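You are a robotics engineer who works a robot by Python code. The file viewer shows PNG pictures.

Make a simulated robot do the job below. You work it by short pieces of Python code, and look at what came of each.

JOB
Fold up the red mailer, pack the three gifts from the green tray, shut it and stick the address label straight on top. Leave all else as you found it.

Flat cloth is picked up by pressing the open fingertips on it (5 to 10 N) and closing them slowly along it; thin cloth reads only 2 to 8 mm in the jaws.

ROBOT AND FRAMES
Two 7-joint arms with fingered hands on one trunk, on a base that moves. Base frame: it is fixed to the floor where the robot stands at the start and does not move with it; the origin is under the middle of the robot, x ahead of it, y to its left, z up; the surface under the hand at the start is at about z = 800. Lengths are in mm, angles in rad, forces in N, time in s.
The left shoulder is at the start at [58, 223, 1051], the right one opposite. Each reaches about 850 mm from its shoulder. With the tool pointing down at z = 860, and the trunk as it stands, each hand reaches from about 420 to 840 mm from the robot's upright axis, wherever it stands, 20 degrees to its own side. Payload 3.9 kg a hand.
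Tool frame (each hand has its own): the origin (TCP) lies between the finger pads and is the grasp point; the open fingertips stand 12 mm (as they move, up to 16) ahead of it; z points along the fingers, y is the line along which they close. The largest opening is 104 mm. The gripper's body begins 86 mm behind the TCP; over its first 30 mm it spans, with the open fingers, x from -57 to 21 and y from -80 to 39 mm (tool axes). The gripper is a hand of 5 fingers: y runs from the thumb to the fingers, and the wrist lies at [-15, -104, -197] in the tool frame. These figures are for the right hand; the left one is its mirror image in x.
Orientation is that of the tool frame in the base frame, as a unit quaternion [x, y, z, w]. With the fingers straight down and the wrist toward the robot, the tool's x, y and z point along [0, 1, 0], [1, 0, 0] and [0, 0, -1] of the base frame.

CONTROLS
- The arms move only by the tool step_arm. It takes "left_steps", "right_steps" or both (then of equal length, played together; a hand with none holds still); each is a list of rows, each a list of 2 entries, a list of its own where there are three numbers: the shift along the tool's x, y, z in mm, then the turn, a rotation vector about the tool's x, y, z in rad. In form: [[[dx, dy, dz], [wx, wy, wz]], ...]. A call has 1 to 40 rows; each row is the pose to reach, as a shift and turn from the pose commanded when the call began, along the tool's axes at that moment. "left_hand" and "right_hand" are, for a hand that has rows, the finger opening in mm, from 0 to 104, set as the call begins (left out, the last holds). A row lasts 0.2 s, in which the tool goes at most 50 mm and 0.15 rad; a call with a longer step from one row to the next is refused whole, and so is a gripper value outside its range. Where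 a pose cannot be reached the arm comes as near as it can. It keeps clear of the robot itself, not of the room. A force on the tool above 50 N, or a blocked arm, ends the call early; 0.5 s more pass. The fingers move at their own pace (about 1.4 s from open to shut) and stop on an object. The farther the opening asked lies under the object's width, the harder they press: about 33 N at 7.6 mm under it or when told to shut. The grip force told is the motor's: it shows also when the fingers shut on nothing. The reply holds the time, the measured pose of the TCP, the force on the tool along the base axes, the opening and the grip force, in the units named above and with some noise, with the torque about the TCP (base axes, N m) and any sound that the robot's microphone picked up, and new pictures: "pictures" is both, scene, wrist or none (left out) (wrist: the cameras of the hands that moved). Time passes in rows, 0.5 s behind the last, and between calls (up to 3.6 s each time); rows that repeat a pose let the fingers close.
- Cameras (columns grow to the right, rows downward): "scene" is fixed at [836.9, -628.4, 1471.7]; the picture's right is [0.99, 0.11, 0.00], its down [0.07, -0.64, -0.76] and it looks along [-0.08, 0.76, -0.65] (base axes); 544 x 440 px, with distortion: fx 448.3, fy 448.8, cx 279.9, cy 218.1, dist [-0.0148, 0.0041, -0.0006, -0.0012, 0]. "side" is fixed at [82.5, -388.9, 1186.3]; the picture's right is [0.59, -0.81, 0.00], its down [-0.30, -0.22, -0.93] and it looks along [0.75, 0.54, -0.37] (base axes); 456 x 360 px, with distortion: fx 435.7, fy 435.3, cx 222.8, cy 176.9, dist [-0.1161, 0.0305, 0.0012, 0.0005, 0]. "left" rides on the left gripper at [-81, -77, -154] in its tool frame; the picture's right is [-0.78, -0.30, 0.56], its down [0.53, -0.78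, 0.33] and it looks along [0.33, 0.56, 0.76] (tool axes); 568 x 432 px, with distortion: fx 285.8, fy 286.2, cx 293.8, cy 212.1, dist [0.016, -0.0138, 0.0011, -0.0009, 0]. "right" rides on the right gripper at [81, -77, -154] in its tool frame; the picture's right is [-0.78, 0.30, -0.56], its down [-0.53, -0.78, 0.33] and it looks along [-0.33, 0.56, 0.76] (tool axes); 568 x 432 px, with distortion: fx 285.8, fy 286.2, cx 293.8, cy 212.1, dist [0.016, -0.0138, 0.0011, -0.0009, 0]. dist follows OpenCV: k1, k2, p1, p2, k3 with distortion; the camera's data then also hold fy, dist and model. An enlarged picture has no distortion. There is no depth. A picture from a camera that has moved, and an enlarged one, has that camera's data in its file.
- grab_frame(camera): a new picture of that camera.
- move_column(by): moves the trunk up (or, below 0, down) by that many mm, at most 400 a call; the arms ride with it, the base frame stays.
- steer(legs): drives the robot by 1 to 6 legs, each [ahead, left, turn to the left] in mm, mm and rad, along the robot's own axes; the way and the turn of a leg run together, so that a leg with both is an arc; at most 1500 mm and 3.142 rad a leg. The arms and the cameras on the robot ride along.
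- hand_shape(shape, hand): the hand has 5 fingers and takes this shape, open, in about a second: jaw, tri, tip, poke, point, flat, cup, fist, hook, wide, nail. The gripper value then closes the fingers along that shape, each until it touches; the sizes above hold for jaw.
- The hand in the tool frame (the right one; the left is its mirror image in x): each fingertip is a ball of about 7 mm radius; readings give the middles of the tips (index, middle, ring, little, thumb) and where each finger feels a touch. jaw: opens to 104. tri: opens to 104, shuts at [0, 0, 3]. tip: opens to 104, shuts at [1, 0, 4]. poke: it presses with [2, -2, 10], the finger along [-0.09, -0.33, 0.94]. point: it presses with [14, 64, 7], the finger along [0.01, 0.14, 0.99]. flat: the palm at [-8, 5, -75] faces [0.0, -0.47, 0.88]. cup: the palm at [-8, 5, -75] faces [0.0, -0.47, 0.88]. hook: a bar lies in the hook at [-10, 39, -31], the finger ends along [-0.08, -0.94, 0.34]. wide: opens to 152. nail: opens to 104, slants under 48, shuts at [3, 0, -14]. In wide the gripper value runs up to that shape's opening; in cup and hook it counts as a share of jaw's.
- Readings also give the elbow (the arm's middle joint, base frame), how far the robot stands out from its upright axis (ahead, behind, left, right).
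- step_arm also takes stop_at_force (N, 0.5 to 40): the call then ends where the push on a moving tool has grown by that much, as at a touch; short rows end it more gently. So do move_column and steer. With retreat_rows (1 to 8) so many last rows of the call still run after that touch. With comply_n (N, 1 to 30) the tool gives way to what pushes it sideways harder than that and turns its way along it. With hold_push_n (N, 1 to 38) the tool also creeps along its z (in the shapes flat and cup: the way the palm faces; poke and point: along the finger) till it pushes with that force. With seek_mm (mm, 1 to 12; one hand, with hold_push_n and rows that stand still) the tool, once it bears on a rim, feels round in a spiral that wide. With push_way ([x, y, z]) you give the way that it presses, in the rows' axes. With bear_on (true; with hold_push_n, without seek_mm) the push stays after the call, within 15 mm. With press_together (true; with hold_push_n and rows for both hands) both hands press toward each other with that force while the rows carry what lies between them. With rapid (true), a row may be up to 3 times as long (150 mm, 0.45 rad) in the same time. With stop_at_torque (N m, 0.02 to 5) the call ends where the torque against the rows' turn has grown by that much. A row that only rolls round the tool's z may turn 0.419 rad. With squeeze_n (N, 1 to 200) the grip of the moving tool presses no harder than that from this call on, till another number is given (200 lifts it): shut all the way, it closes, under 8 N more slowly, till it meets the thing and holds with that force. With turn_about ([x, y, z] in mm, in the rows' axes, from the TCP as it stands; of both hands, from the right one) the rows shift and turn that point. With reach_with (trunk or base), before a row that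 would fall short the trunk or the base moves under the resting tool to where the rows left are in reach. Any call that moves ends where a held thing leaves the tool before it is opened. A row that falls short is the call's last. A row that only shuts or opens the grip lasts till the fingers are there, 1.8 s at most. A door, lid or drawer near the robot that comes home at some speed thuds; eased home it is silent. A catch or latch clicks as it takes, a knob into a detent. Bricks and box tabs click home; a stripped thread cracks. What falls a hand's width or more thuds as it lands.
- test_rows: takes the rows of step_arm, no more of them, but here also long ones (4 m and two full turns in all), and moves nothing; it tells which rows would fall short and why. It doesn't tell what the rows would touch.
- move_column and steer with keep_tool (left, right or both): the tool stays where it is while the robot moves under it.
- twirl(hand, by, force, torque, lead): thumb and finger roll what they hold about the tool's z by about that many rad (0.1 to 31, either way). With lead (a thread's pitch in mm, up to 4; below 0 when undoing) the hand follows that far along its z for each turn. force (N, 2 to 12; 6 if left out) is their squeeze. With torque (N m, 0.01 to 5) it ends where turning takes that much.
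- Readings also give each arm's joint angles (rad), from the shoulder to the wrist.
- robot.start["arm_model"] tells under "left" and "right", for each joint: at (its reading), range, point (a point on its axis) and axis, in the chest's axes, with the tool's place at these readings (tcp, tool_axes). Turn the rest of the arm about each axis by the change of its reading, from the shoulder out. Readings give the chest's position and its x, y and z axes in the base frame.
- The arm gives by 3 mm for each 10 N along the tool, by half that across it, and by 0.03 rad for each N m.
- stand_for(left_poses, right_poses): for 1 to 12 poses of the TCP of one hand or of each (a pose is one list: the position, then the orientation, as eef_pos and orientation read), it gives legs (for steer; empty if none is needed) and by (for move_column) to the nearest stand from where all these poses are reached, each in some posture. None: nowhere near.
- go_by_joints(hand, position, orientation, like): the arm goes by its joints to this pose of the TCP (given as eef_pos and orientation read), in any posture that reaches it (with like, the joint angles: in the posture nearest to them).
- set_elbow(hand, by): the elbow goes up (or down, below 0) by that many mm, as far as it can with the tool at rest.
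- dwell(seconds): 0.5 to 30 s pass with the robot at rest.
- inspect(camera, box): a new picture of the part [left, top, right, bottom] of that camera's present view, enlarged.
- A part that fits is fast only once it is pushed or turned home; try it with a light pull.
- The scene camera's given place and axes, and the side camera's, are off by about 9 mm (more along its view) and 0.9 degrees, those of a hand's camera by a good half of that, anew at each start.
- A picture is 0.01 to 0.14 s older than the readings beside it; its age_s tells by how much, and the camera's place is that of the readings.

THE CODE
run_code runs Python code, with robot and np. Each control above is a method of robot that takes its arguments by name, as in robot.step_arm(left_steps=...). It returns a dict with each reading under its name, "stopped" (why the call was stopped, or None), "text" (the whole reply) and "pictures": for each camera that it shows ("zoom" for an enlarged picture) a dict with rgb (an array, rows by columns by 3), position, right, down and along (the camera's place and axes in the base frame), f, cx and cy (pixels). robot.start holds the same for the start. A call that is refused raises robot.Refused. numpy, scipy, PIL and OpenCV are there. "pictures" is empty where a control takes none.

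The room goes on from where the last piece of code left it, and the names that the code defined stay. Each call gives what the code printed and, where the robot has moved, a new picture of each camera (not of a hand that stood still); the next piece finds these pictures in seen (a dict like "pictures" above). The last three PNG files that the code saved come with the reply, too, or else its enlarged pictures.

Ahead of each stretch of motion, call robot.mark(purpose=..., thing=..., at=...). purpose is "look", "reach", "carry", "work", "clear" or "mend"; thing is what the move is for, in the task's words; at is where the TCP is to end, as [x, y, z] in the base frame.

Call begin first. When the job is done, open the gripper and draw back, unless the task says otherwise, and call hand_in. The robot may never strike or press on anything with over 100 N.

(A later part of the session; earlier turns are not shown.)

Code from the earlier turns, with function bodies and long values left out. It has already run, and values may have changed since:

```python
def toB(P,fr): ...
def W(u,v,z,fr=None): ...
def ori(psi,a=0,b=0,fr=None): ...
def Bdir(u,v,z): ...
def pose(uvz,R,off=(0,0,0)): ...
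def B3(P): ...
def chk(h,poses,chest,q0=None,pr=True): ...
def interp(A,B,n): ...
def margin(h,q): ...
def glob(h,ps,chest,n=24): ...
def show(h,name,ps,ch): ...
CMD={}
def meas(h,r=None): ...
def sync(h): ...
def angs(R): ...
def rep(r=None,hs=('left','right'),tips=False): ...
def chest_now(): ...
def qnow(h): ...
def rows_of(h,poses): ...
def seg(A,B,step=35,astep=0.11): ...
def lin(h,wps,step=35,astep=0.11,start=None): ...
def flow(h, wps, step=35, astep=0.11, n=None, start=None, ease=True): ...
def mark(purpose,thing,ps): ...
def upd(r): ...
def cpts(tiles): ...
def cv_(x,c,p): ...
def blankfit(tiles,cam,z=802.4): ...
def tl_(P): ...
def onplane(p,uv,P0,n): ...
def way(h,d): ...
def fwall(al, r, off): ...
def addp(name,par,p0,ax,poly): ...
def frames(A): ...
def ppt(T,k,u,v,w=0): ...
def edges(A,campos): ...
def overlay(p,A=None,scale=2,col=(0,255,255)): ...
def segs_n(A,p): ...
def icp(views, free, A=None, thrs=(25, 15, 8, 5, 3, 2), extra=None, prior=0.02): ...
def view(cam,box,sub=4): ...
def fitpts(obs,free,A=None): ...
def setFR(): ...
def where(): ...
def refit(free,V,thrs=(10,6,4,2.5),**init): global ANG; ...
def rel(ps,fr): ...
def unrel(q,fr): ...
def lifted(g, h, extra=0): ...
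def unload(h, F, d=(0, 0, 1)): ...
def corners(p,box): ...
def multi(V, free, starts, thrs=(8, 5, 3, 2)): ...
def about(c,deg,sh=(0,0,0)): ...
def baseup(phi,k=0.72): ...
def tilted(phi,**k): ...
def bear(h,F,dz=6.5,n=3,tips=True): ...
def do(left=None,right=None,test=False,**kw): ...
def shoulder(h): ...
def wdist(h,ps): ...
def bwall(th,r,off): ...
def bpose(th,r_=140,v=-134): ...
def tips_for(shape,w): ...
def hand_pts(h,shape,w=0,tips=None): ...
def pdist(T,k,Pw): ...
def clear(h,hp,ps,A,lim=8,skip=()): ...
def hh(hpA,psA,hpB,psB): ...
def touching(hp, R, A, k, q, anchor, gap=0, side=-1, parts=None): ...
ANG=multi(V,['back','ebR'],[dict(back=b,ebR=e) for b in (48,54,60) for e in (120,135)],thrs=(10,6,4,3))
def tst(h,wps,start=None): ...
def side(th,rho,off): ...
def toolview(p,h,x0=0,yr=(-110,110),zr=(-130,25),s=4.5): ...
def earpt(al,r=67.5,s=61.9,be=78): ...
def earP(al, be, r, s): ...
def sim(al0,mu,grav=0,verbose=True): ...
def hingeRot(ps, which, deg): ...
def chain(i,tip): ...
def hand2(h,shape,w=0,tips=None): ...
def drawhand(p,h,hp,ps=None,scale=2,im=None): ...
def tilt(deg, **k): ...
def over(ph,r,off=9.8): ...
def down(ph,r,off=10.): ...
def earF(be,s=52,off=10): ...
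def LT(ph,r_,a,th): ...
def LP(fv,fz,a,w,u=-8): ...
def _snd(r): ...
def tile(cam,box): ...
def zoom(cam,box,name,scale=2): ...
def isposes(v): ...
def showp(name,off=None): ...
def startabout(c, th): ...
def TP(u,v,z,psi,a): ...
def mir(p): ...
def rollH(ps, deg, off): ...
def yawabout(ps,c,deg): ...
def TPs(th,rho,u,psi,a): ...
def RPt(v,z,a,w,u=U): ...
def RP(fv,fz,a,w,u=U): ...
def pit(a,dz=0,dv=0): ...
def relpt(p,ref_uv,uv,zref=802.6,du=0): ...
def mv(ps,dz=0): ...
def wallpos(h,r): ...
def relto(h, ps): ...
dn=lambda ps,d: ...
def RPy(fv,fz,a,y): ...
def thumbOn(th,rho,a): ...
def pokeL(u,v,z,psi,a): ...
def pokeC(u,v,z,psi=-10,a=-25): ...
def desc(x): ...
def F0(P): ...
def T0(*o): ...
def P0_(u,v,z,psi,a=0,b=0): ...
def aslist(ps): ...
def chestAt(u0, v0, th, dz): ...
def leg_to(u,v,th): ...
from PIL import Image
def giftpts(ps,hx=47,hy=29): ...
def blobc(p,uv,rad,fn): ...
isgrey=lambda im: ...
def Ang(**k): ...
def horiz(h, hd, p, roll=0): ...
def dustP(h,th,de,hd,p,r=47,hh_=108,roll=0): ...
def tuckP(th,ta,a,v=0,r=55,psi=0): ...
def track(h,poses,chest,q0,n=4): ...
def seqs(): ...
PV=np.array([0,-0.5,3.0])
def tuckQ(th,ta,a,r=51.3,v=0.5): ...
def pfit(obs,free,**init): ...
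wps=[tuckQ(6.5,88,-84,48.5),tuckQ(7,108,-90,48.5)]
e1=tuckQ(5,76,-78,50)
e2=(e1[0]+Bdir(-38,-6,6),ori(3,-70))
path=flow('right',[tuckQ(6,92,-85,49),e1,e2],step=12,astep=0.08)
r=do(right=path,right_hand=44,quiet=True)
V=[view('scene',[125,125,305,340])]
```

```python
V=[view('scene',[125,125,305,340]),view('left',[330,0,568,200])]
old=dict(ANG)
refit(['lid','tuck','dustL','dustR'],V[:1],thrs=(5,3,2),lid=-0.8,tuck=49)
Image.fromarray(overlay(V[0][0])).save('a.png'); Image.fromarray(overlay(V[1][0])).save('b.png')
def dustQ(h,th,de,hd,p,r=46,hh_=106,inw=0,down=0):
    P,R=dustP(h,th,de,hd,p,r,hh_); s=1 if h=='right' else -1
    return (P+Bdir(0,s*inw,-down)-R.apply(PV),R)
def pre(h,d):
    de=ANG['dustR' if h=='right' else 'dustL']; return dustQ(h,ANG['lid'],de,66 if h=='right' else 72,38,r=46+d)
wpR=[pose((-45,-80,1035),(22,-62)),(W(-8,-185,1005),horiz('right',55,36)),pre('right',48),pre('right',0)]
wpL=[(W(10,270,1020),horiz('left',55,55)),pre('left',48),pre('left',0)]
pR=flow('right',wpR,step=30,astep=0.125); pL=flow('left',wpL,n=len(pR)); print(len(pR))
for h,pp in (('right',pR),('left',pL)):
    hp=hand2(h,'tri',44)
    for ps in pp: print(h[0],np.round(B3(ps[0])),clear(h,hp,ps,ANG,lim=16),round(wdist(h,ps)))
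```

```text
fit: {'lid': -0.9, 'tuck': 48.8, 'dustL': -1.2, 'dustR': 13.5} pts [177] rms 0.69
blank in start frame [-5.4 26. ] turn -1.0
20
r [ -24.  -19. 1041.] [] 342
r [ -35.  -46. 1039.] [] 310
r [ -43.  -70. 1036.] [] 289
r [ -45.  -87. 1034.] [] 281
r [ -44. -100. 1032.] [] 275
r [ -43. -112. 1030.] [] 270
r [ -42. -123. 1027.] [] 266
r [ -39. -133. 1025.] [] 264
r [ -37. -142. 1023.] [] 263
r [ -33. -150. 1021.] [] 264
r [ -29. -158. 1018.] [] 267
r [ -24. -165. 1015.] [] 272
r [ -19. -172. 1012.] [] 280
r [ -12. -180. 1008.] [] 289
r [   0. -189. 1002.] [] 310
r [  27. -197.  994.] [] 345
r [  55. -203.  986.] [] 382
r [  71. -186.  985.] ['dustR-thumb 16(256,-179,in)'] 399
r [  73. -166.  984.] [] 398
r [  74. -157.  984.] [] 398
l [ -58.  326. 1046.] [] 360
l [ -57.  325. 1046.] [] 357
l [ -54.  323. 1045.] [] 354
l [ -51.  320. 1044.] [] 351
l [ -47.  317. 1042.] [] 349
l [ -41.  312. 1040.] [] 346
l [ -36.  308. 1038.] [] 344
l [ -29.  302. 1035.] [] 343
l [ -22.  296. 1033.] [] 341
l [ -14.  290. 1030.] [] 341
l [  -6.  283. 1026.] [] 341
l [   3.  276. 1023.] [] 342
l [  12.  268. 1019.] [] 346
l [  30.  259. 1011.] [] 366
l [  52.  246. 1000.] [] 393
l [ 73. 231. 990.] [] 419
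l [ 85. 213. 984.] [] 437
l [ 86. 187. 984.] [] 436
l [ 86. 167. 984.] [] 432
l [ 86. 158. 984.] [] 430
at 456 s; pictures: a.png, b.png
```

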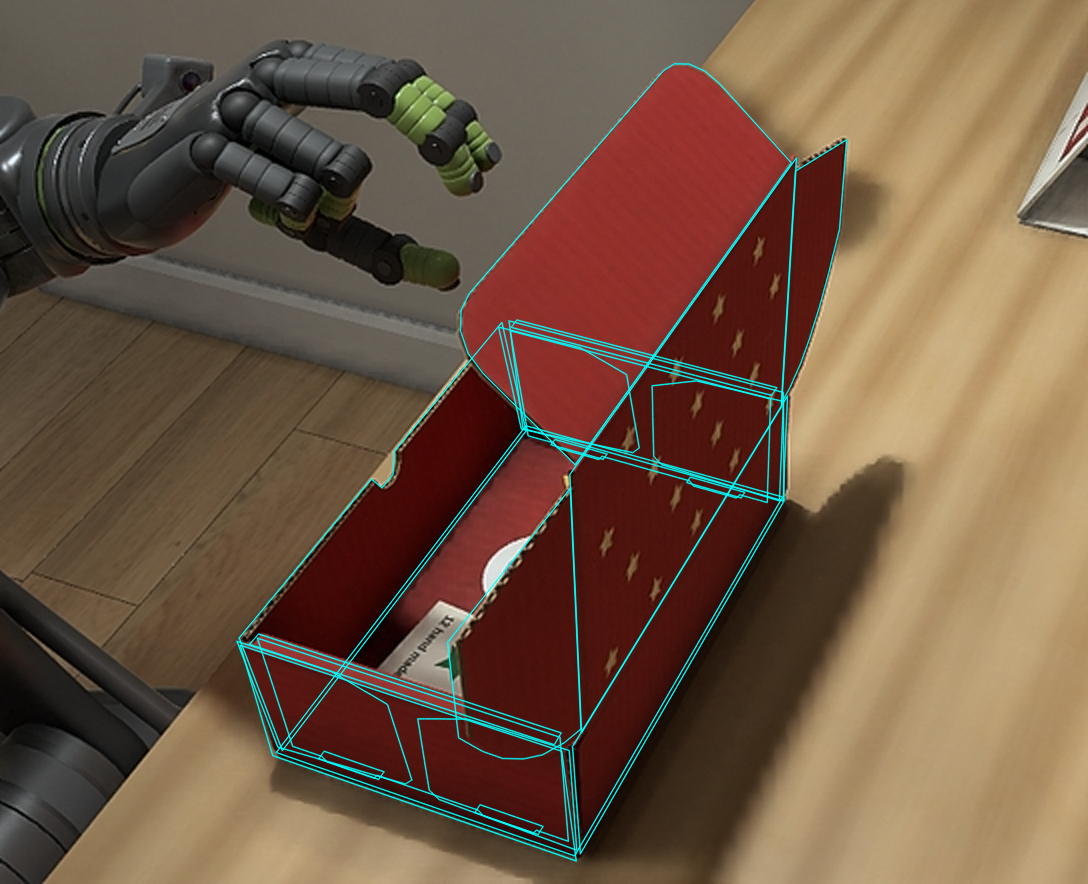

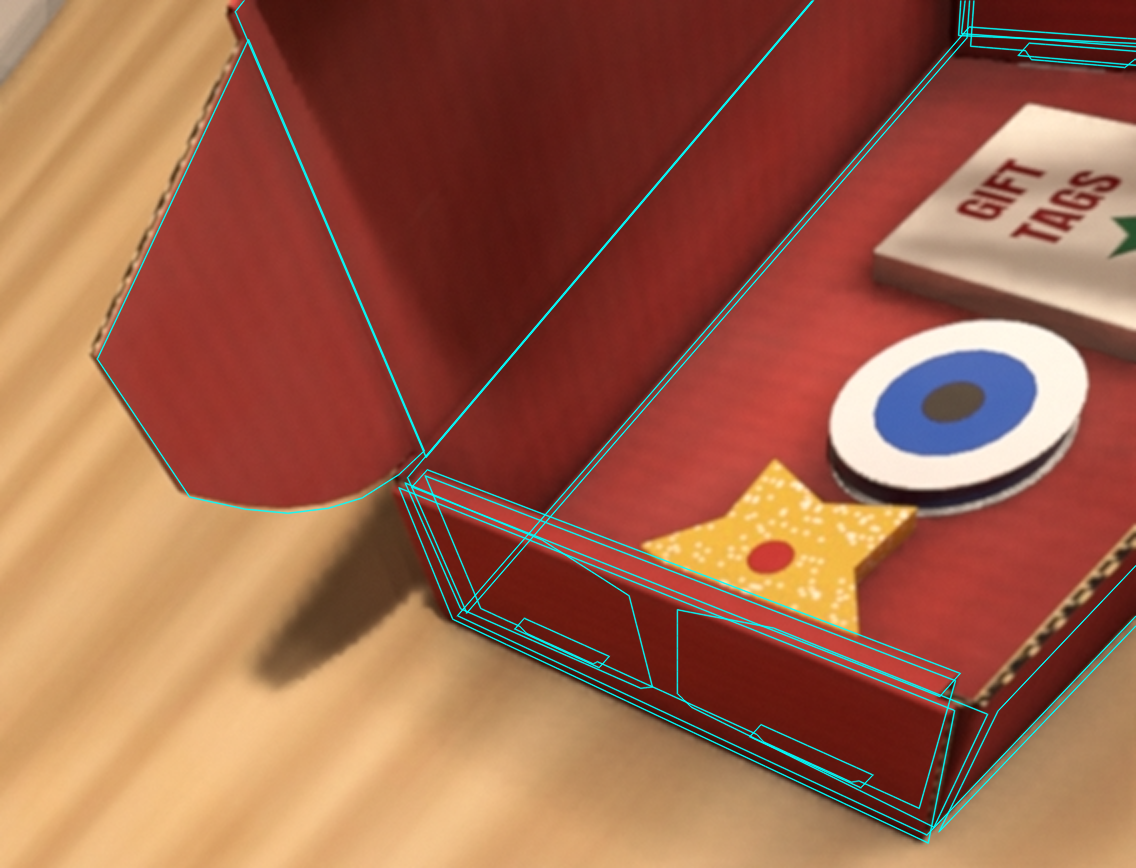

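```python
def foldseq(h,hdE=19):
    return [dustQ(h,3,25,52,38,inw=2),dustQ(h,5.5,48,35,38,inw=2),dustQ(h,7,72,23,38,inw=1),dustQ(h,8,97,hdE,38),dustQ(h,20,97,hdE+1,32),dustQ(h,33,96,hdE+2,26),dustQ(h,46,94,hdE+4,21)]
for hdE in (22,18,14):
    print('hdE',hdE)
    t=do(right=pR[1::2]+foldseq('right',hdE),left=pL[1::2]+foldseq('left',hdE),test=True)
```

```text
hdE 22
17 rows: every row is in reach
left fingertips at the last pose, as now bent (base frame): [[650.0, 76.0, 924.0], [610.0, 107.0, 932.0], [597.0, 114.0, 920.0], [589.0, 119.0, 911.0], [619.0, 100.0, 944.0]]
right fingertips at the last pose, as now bent (base frame): [[601.0, -154.0, 930.0], [594.0, -156.0, 913.0], [528.0, -131.0, 919.0], [518.0, -132.0, 912.0], [586.0, -97.0, 922.0]]
hdE 18
17 rows: every row is in reach
left fingertips at the last pose, as now bent (base frame): [[650.0, 76.0, 924.0], [608.0, 104.0, 932.0], [595.0, 111.0, 920.0], [587.0, 114.0, 911.0], [617.0, 98.0, 944.0]]
right fingertips at the last pose, as now bent (base frame): [[599.0, -155.0, 930.0], [592.0, -156.0, 913.0], [528.0, -126.0, 919.0], [518.0, -127.0, 912.0], [588.0, -97.0, 922.0]]
hdE 14
17 rows: every row is in reach
left fingertips at the last pose, as now bent (base frame): [[650.0, 76.0, 924.0], [606.0, 101.0, 932.0], [593.0, 107.0, 920.0], [584.0, 110.0, 911.0], [616.0, 96.0, 944.0]]
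right fingertips at the last pose, as now bent (base frame): [[597.0, -156.0, 930.0], [590.0, -156.0, 913.0], [528.0, -122.0, 919.0], [518.0, -121.0, 912.0], [590.0, -97.0, 922.0]]
at 456 s; pictures: scene, side
```

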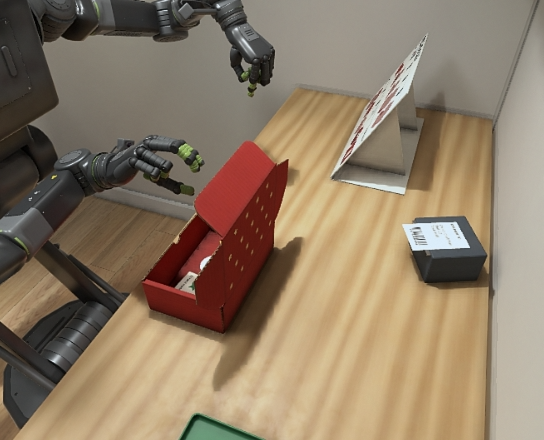

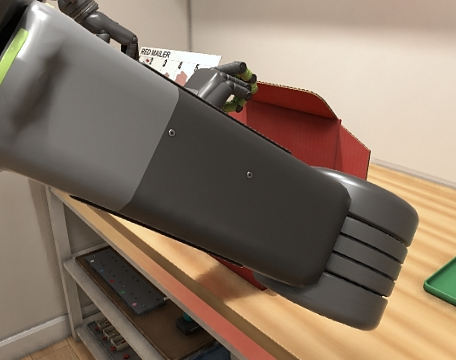

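```python
mark('reach','dust flaps of the lid',pL[-1])
r=robot.hand_shape(shape='tri',hand='left'); upd(r)
r=do(right=pR,left=pL,right_hand=30,left_hand=30,quiet=True)
rep(tips=True)
V=[view('scene',[125,125,305,340])]
Image.fromarray(overlay(V[0][0])).save('a.png')
```

```text
l t 462.5 tcp [ 83.8 156.  985. ] ang [ 18.1  -0.  -52.2] F [ 0.  -0.5 -0.4] w 28.9 g 0.1 q [0.54, 0.6, -0.38, 1.79, 0.81, -0.96, 1.11]
   tips [[107.5, 154.4, 989.1], [103.8, 165.4, 975.4], [59.5, 209.4, 999.1], [54.3, 221.8, 993.9], [62.8, 146.9, 982.8]]
r t 462.5 tcp [  74.  -155.5  985.4] ang [-24.2   0.2  52.2] F [-0.5 -0.9  0.5] w 29.6 g 0.1 q [1.26, 1.0, -1.52, 1.92, 0.45, -0.64, 2.2]
   tips [[97.6, -156.6, 990.3], [93.7, -166.5, 975.3], [43.5, -206.6, 1000.2], [37.5, -218.0, 994.2], [53.9, -143.0, 983.5]]
   > left joints allow a turn about the tool's z of: [0.524, -2.443]
   > right joints allow a turn about the tool's z of: [2.618, -6.283]
at 462 s; pictures: scene, right, left, side, a.png
```

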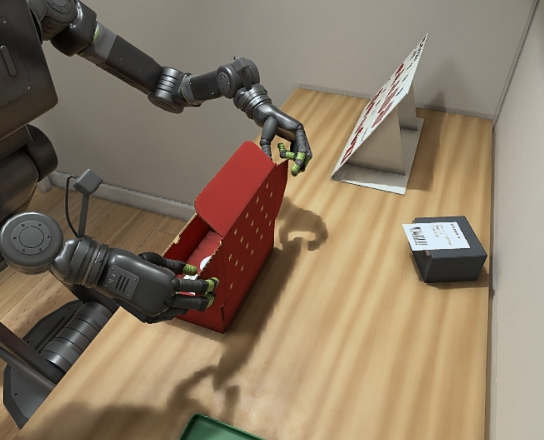

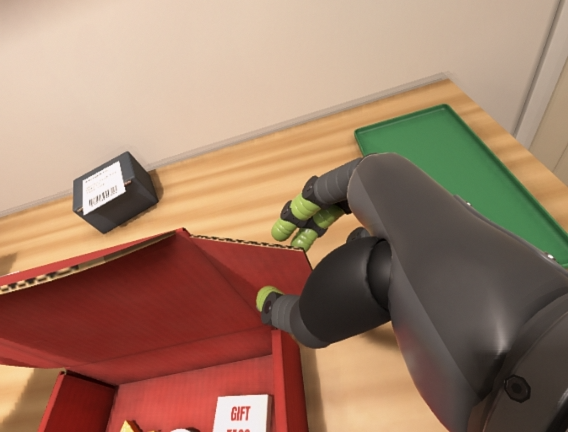

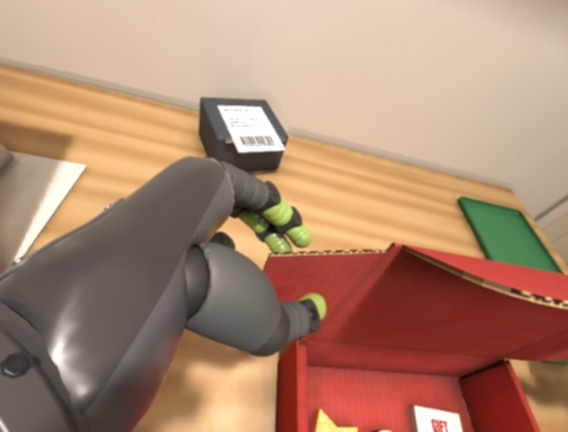

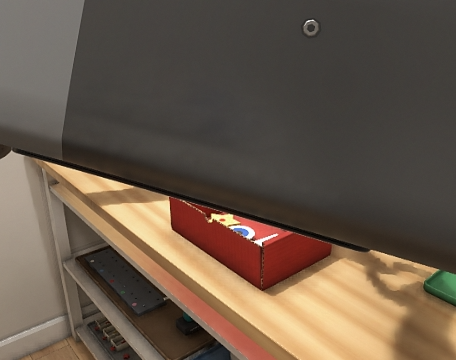

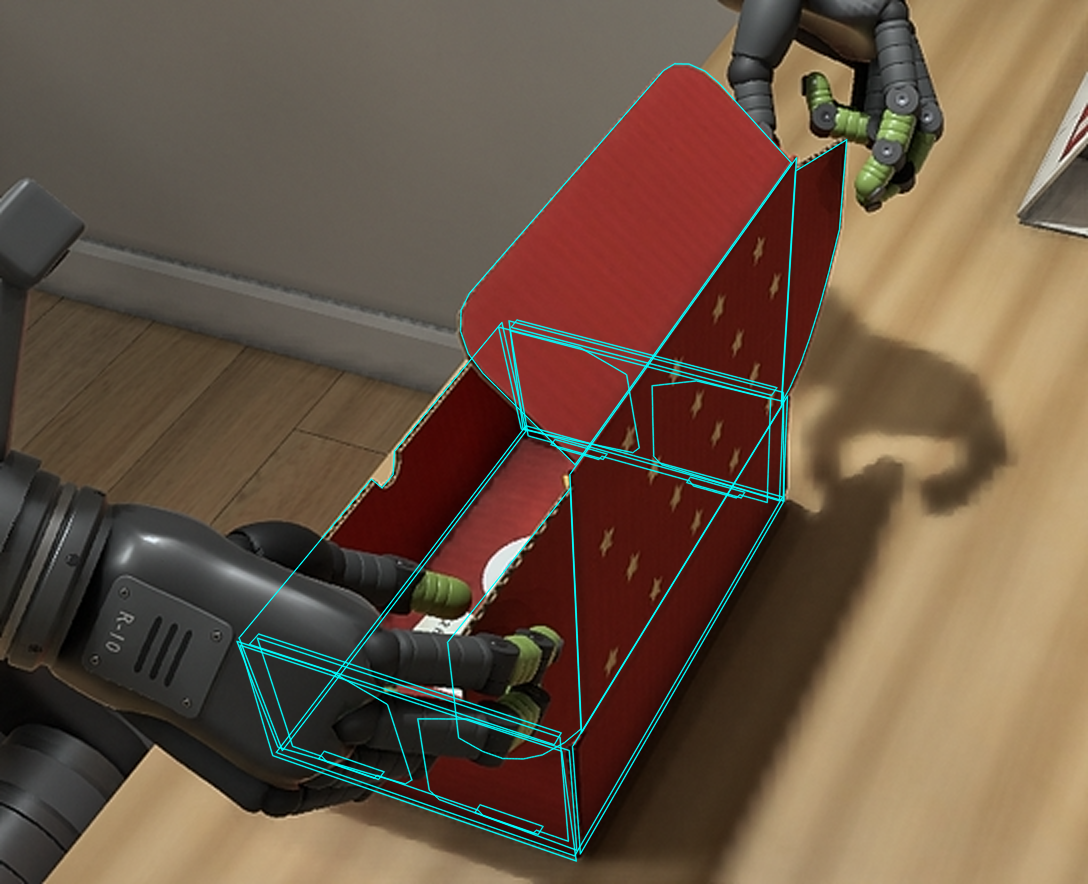

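```python
r=do(right=[pR[-1]]*3,left=[pL[-1]]*3,right_hand=0,left_hand=0,squeeze_n=14,quiet=True)
rep(tips=True)
V=[view('scene',[125,125,305,340])]
Image.fromarray(overlay(V[0][0])).save('a.png')
```

```text
l t 464.8 tcp [ 85.4 156.1 984.9] ang [ 18.    0.  -52.3] F [-0.7 -2.1 -0.4] w 0.0 g 13.9 q [0.54, 0.6, -0.38, 1.79, 0.81, -0.96, 1.1]
   tips [[92.5, 148.8, 989.8], [91.5, 160.5, 975.9], [58.3, 216.9, 1004.0], [55.1, 227.4, 999.2], [78.6, 151.3, 982.6]]
r t 464.8 tcp [  73.8 -155.4  985.2] ang [-24.1   0.4  52.1] F [ 0.9  1.4 -0.4] w 0.0 g 13.7 q [1.26, 1.0, -1.52, 1.92, 0.45, -0.64, 2.2]
   tips [[80.3, -148.2, 989.3], [77.3, -159.5, 975.8], [41.7, -212.7, 1004.5], [36.7, -221.9, 998.2], [67.1, -150.4, 984.5]]
   > left_mean force: [-0.09, -0.53, 0.09]
   > left_touch: [[-8.7, -1.0, 2.7], [9.5, 2.3, 2.2], -, -, [-0.4, -3.1, 4.4]]
   > right_mean force: [0.33, 0.23, 0.17]
   > right_touch: [[8.6, -0.6, 3.2], [-8.9, 0.6, 2.7], -, -, [0.0, -3.8, 3.2]]
   > left joints allow a turn about the tool's z of: [0.524, -2.443]
   > right joints allow a turn about the tool's z of: [2.618, -6.283]
at 465 s; pictures: scene, right, left, side, a.png
```

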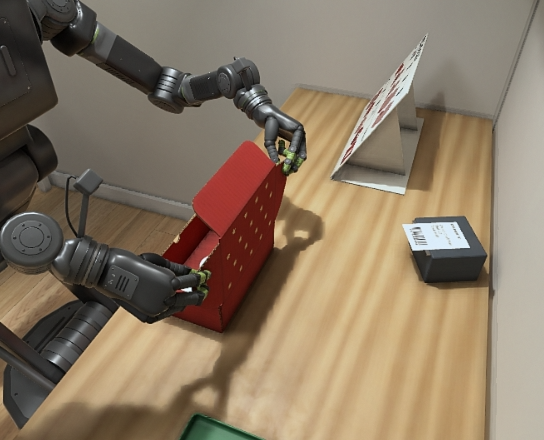

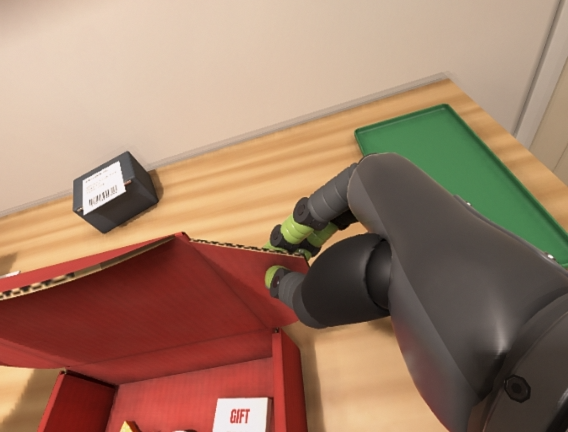

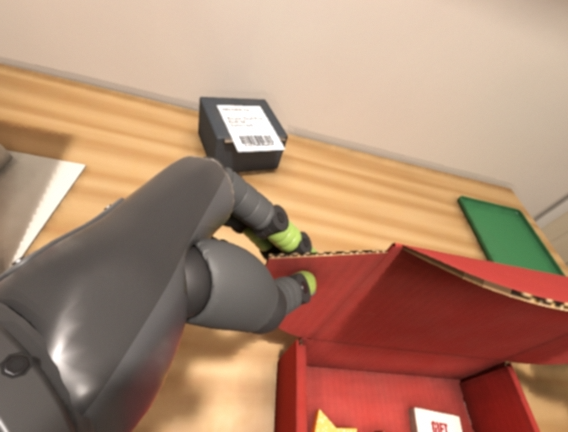

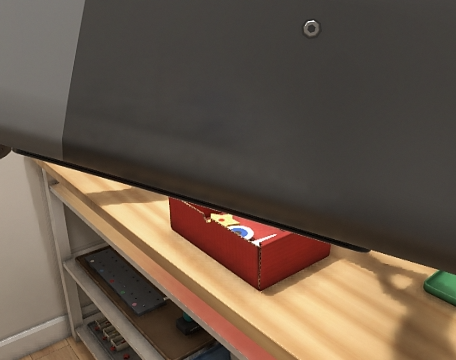

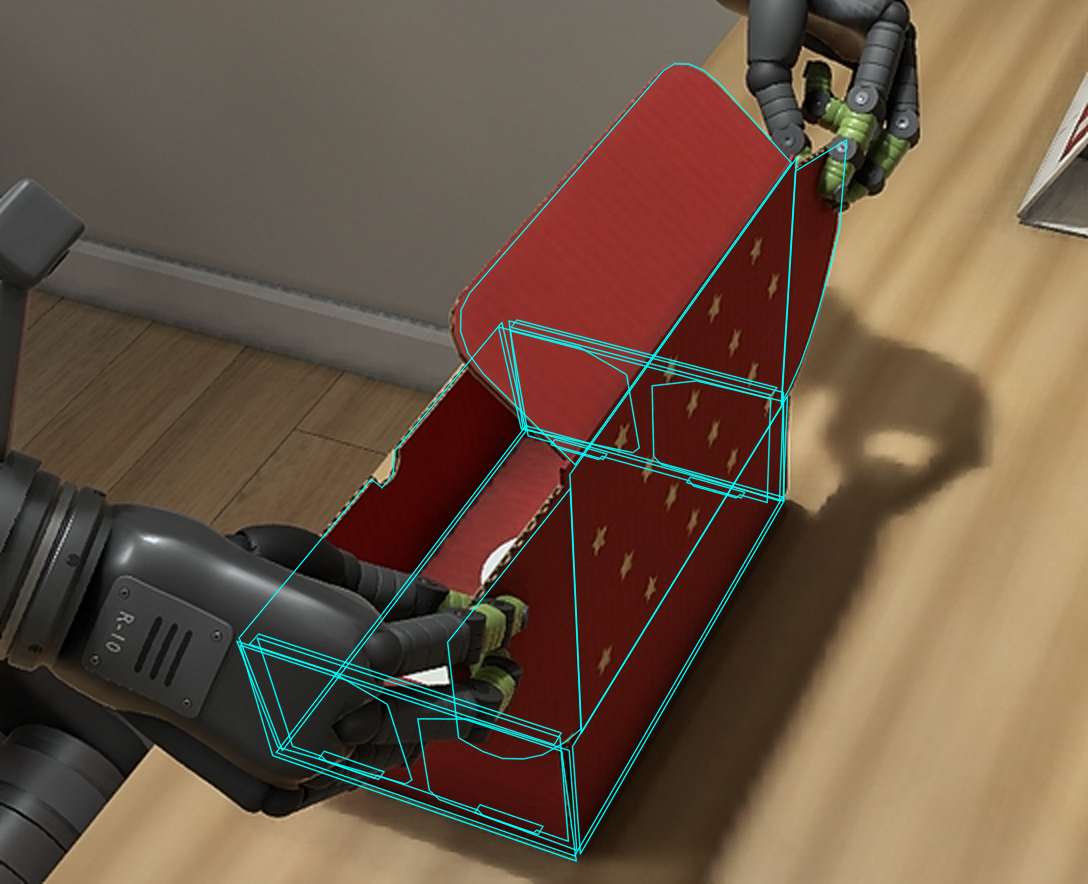

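```python
def DQ(h,th,de,hd,p,inw=0,down=0): return dustQ(h,th,de,hd,p,r=44.5,hh_=106.3,inw=inw,down=down)
for h in ('left','right'):
    print(h,np.round(B3(CMD[h][0]),1),np.round(B3(DQ(h,-0.9,-1 if h=='left' else 12,72 if h=='left' else 66,38)[0]),1))
wL=[DQ('left',0.5,10,62,38,1.5,1.5),DQ('left',2.5,26,50,38,2.5,2),DQ('left',5,46,36,38,2,2)]
wR=[DQ('right',0.5,16,60,38,1.5,1.5),DQ('right',2.5,28,50,38,2.5,2),DQ('right',5,46,36,38,2,2)]
def pair(wL,wR,ns):
    L=[];R_=[]; a,b_=CMD['left'],CMD['right']
    for l,r_,n in zip(wL,wR,ns):
        L+=flow('left',[l],n=n,start=a,ease=False); R_+=flow('right',[r_],n=n,start=b_,ease=False); a,b_=l,r_
    return L,R_
L,R_=pair(wL,wR,(3,3,3))
mark('work','dust flaps of the lid',DQ('right',8,97,21,38))
r=do(left=L,right=R_,quiet=True)
rep(tips=False)
V=[view('scene',[125,125,305,340]),view('right',[0,150,370,432]),view('left',[198,150,568,432])]
A=Ang(lid=5,dustL=46,dustR=46)
for v,n in zip(V,'abc'): Image.fromarray(overlay(v[0],A)).save(n+'.png')
```

```text
left [ 85.5 158.1 983.8] [ 85.3 156.6 984.1]
right [  73.6 -156.8  984.4] [  75.  -155.6  984.6]
l t 467.2 tcp [ 39.7 140.4 982.5] ang [ 54.4  -0.4 -52.1] F [-1.2  6.2  0.4] w 0.0 g 13.8 q [0.36, 0.29, -0.44, 2.13, -0.19, -1.43, 1.75]
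r t 467.2 tcp [  39.2 -140.4  983.4] ang [-54.3   0.1  51.9] F [ 0.2 -4.   1.9] w 0.3 g 14.0 q [1.13, 0.77, -1.44, 2.13, 0.14, -1.51, 2.65]
   > left_touch: [[-10.1, 0.4, 5.1], [9.6, 1.8, 3.4], -, -, [-0.5, -2.0, 2.8]]
   > right_touch: [[8.9, -0.9, 3.7], [-10.4, -0.1, 2.6], -, -, [0.1, -3.7, 3.3]]
   > left joints allow a turn about the tool's z of: [6.283, -0.873]
   > right joints allow a turn about the tool's z of: [1.222, -2.618]
at 467 s; pictures: scene, right, left, side, a.png, b.png, c.png
```

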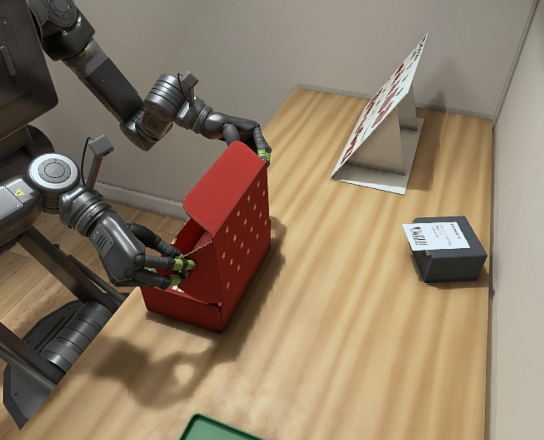

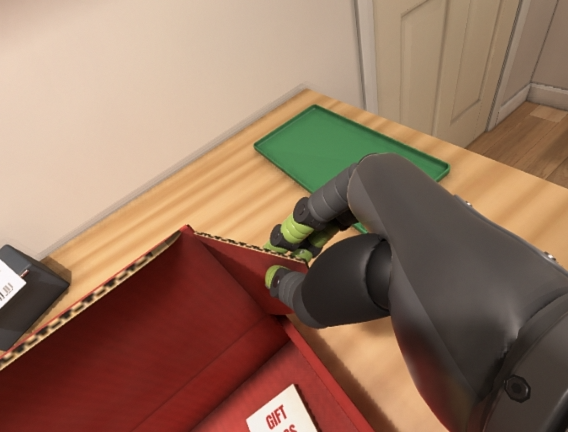

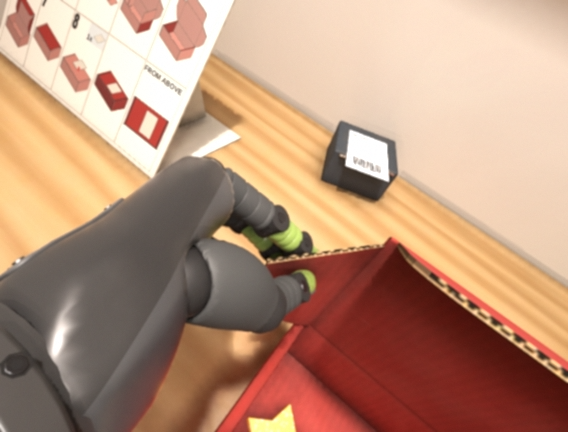

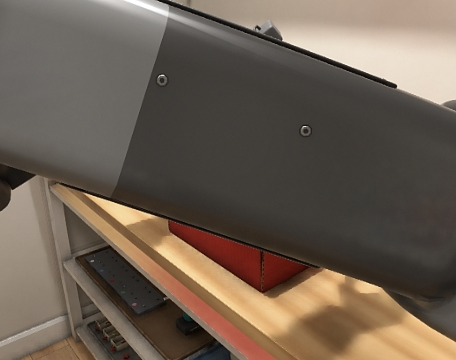

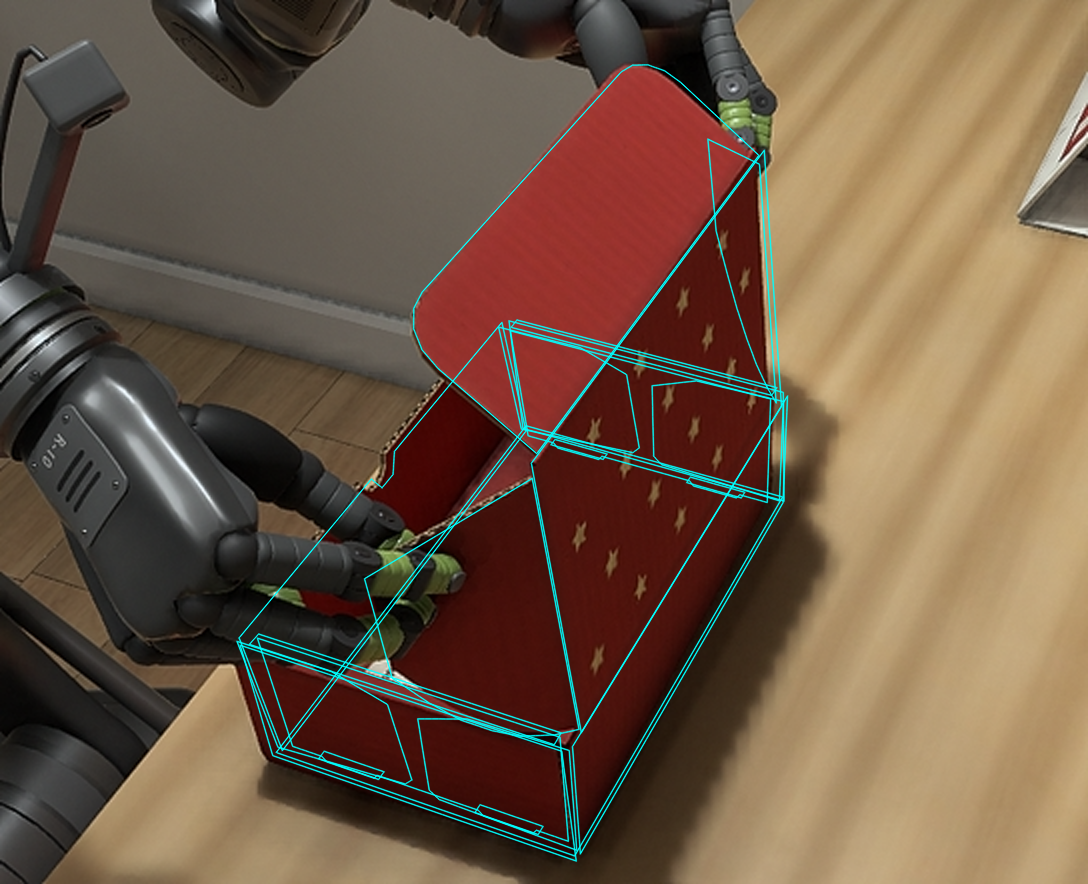

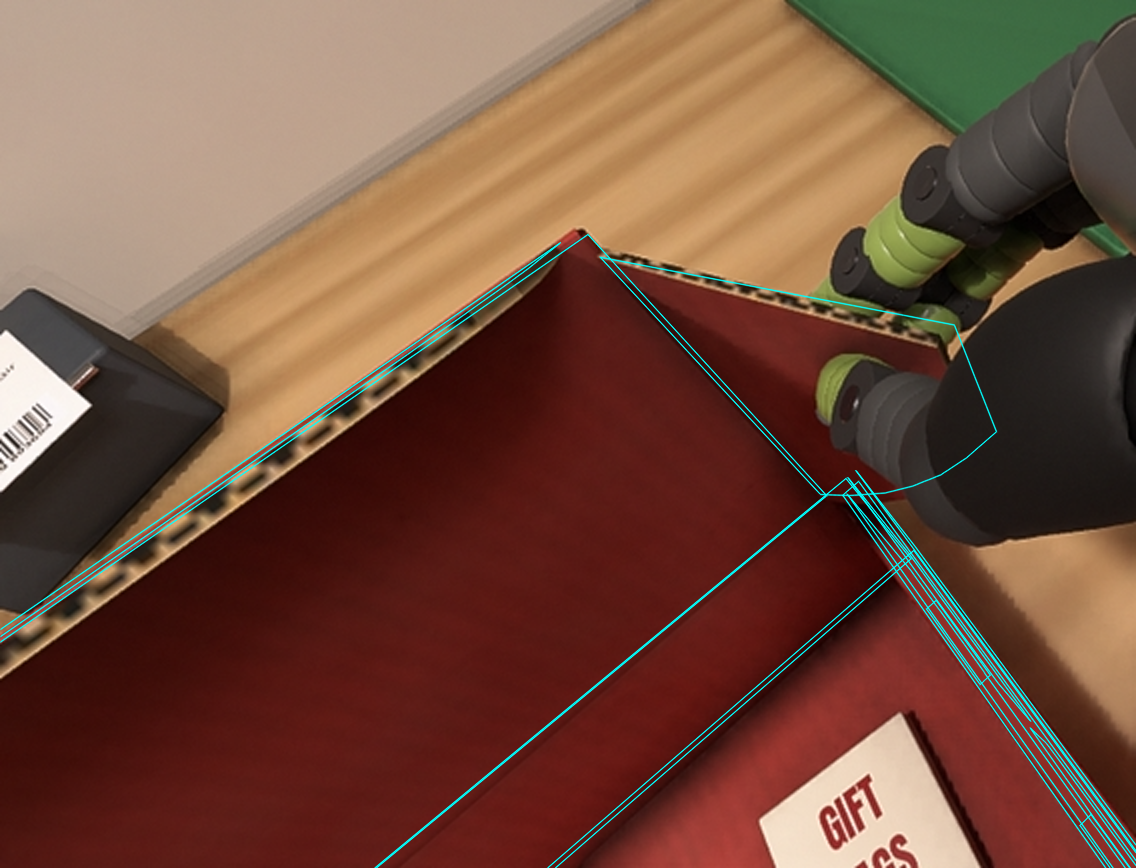

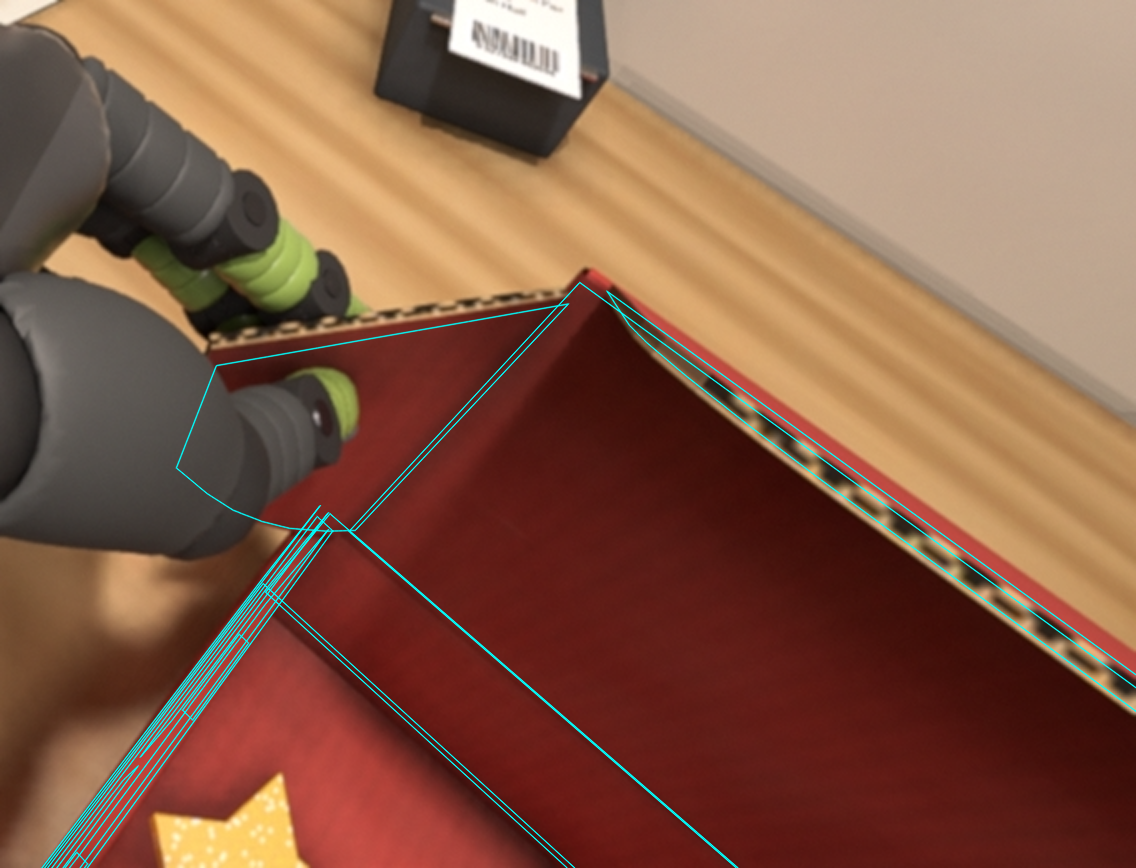

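```python
old=dict(ANG)
refit(['x','y','th','lid','dustL','dustR'],V,thrs=(7,5,3,2),lid=4,dustL=45,dustR=48)
print(np.round(toB(np.array([ANG['x'],ANG['y'],800]),np.array([old['x'],old['y'],np.radians(old['th'])])),1))
for v,n in zip(V,'abc'): Image.fromarray(overlay(v[0])).save(n+'.png')
T=frames(ANG)
for h,k in (('left','dustL'),('right','dustR')):
    P,R=meas(h); X=P+R.apply(PV)
    o=ppt(T,k,151.3,0); e1=ppt(T,k,152.3,0)-o; e2=ppt(T,k,151.3,1)-o; n=np.cross(e1,e2)
    print(h,'h,r,off',np.round([(X-o)@e1,abs((X-o)@e2)-109.7,(X-o)@n],1))
```

```text
fit: {'x': 647.3, 'y': -31.2, 'th': -16.8, 'lid': 4.6, 'dustL': 46.7, 'dustR': 52.4} pts [110, 63, 210] rms 0.85
blank in start frame [-5.2 26.7] turn -1.8
[0.1 0.7]
left h,r,off [106.1  45.6   3.3]
right h,r,off [106.9  42.9  -3.6]
at 467 s; pictures: a.png, b.png, c.png
```

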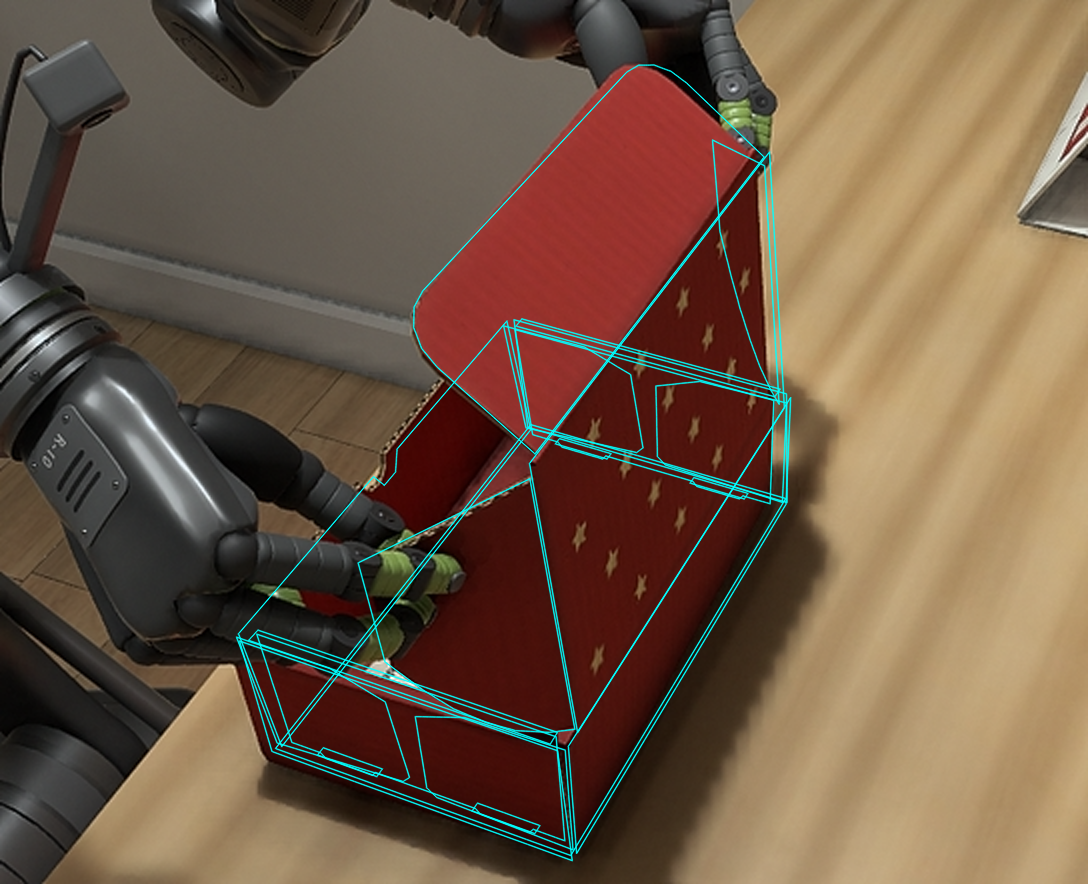

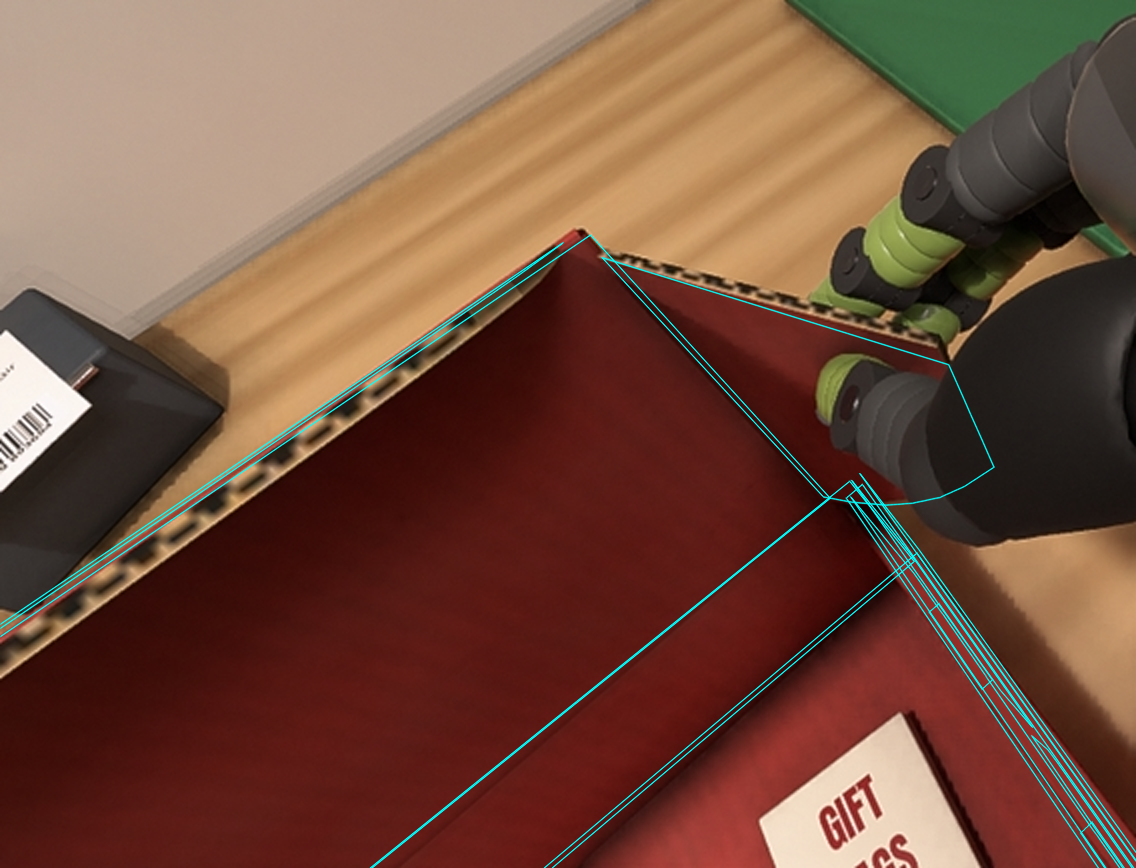

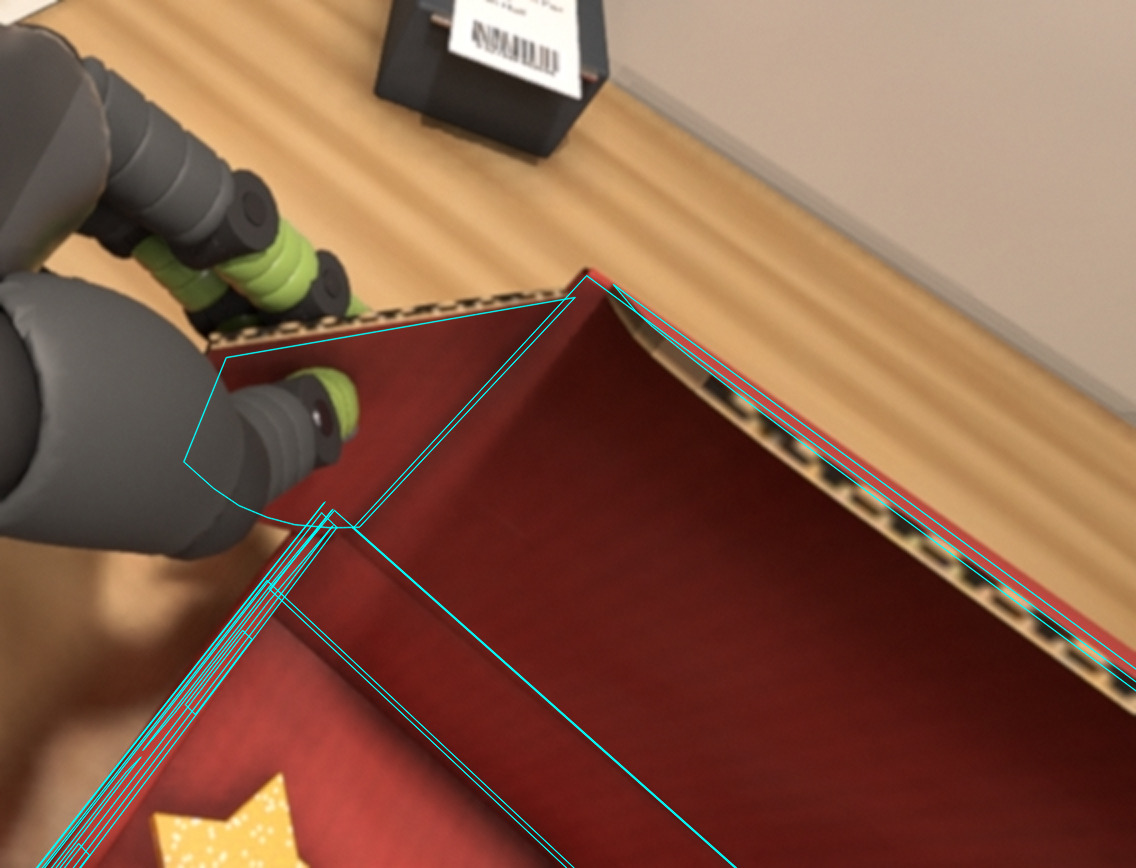

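```python
ANG.update(old); setFR()
wL=[DQ('left',7,72,25,38,2,3),DQ('left',10,96,20,37,2,3)]
wR=[DQ('right',7,72,25,38,2,3),DQ('right',10,96,20,37,2,3)]
L,R_=pair(wL,wR,(4,4))
more=lambda h:[DQ(h,20,96,21,32,2,3),DQ(h,33,95,22,26,2,3),DQ(h,46,93,24,21,2,3)]
t=do(left=L+more('left'),right=R_+more('right'),test=True)
if 'every row is in reach' in t['text']:
    r=do(left=L,right=R_,quiet=True)
    rep(tips=False)
    V=[view('scene',[125,125,305,340]),view('right',[0,150,370,432]),view('left',[198,150,568,432])]
    A=Ang(lid=10,dustL=96,dustR=96)
    for v,n in zip(V,'abc'): Image.fromarray(overlay(v[0],A)).save(n+'.png')
```

```text
11 rows: every row is in reach
left fingertips at the last pose, as now bent (base frame): [[656.0, 76.0, 929.0], [652.0, 83.0, 911.0], [591.0, 119.0, 922.0], [584.0, 124.0, 912.0], [645.0, 71.0, 921.0]]
right fingertips at the last pose, as now bent (base frame): [[597.0, -128.0, 928.0], [590.0, -131.0, 911.0], [520.0, -132.0, 922.0], [511.0, -131.0, 912.0], [591.0, -118.0, 920.0]]
l t 469.3 tcp [ 16.9 108.8 979.4] ang [ 71.5  -0.1 -53.7] F [-1.  10.4  2.3] w 0.0 g 14.2 q [0.43, 0.17, -0.71, 2.08, -0.57, -1.72, 2.05]
r t 469.3 tcp [  18.5 -108.4  978.8] ang [-71.   -0.3  53.4] F [-0.1 -8.3  4.7] w 0.0 g 14.2 q [0.98, 0.47, -1.33, 2.06, -0.05, -1.96, 2.7]
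   > left_touch: [[-10.8, 4.2, 5.8], [4.2, 0.2, 8.0], -, -, [-1.5, -2.3, 0.9]]
   > right_touch: [[8.9, 3.4, 6.3], [-4.3, -0.4, 9.1], -, -, [0.6, -3.8, 0.1]]
   > left joints allow a turn about the tool's z of: [6.283, -0.698]
   > right joints allow a turn about the tool's z of: [0.349, -6.283]
at 469 s; pictures: scene, right, left, side, a.png, b.png, c.png
```

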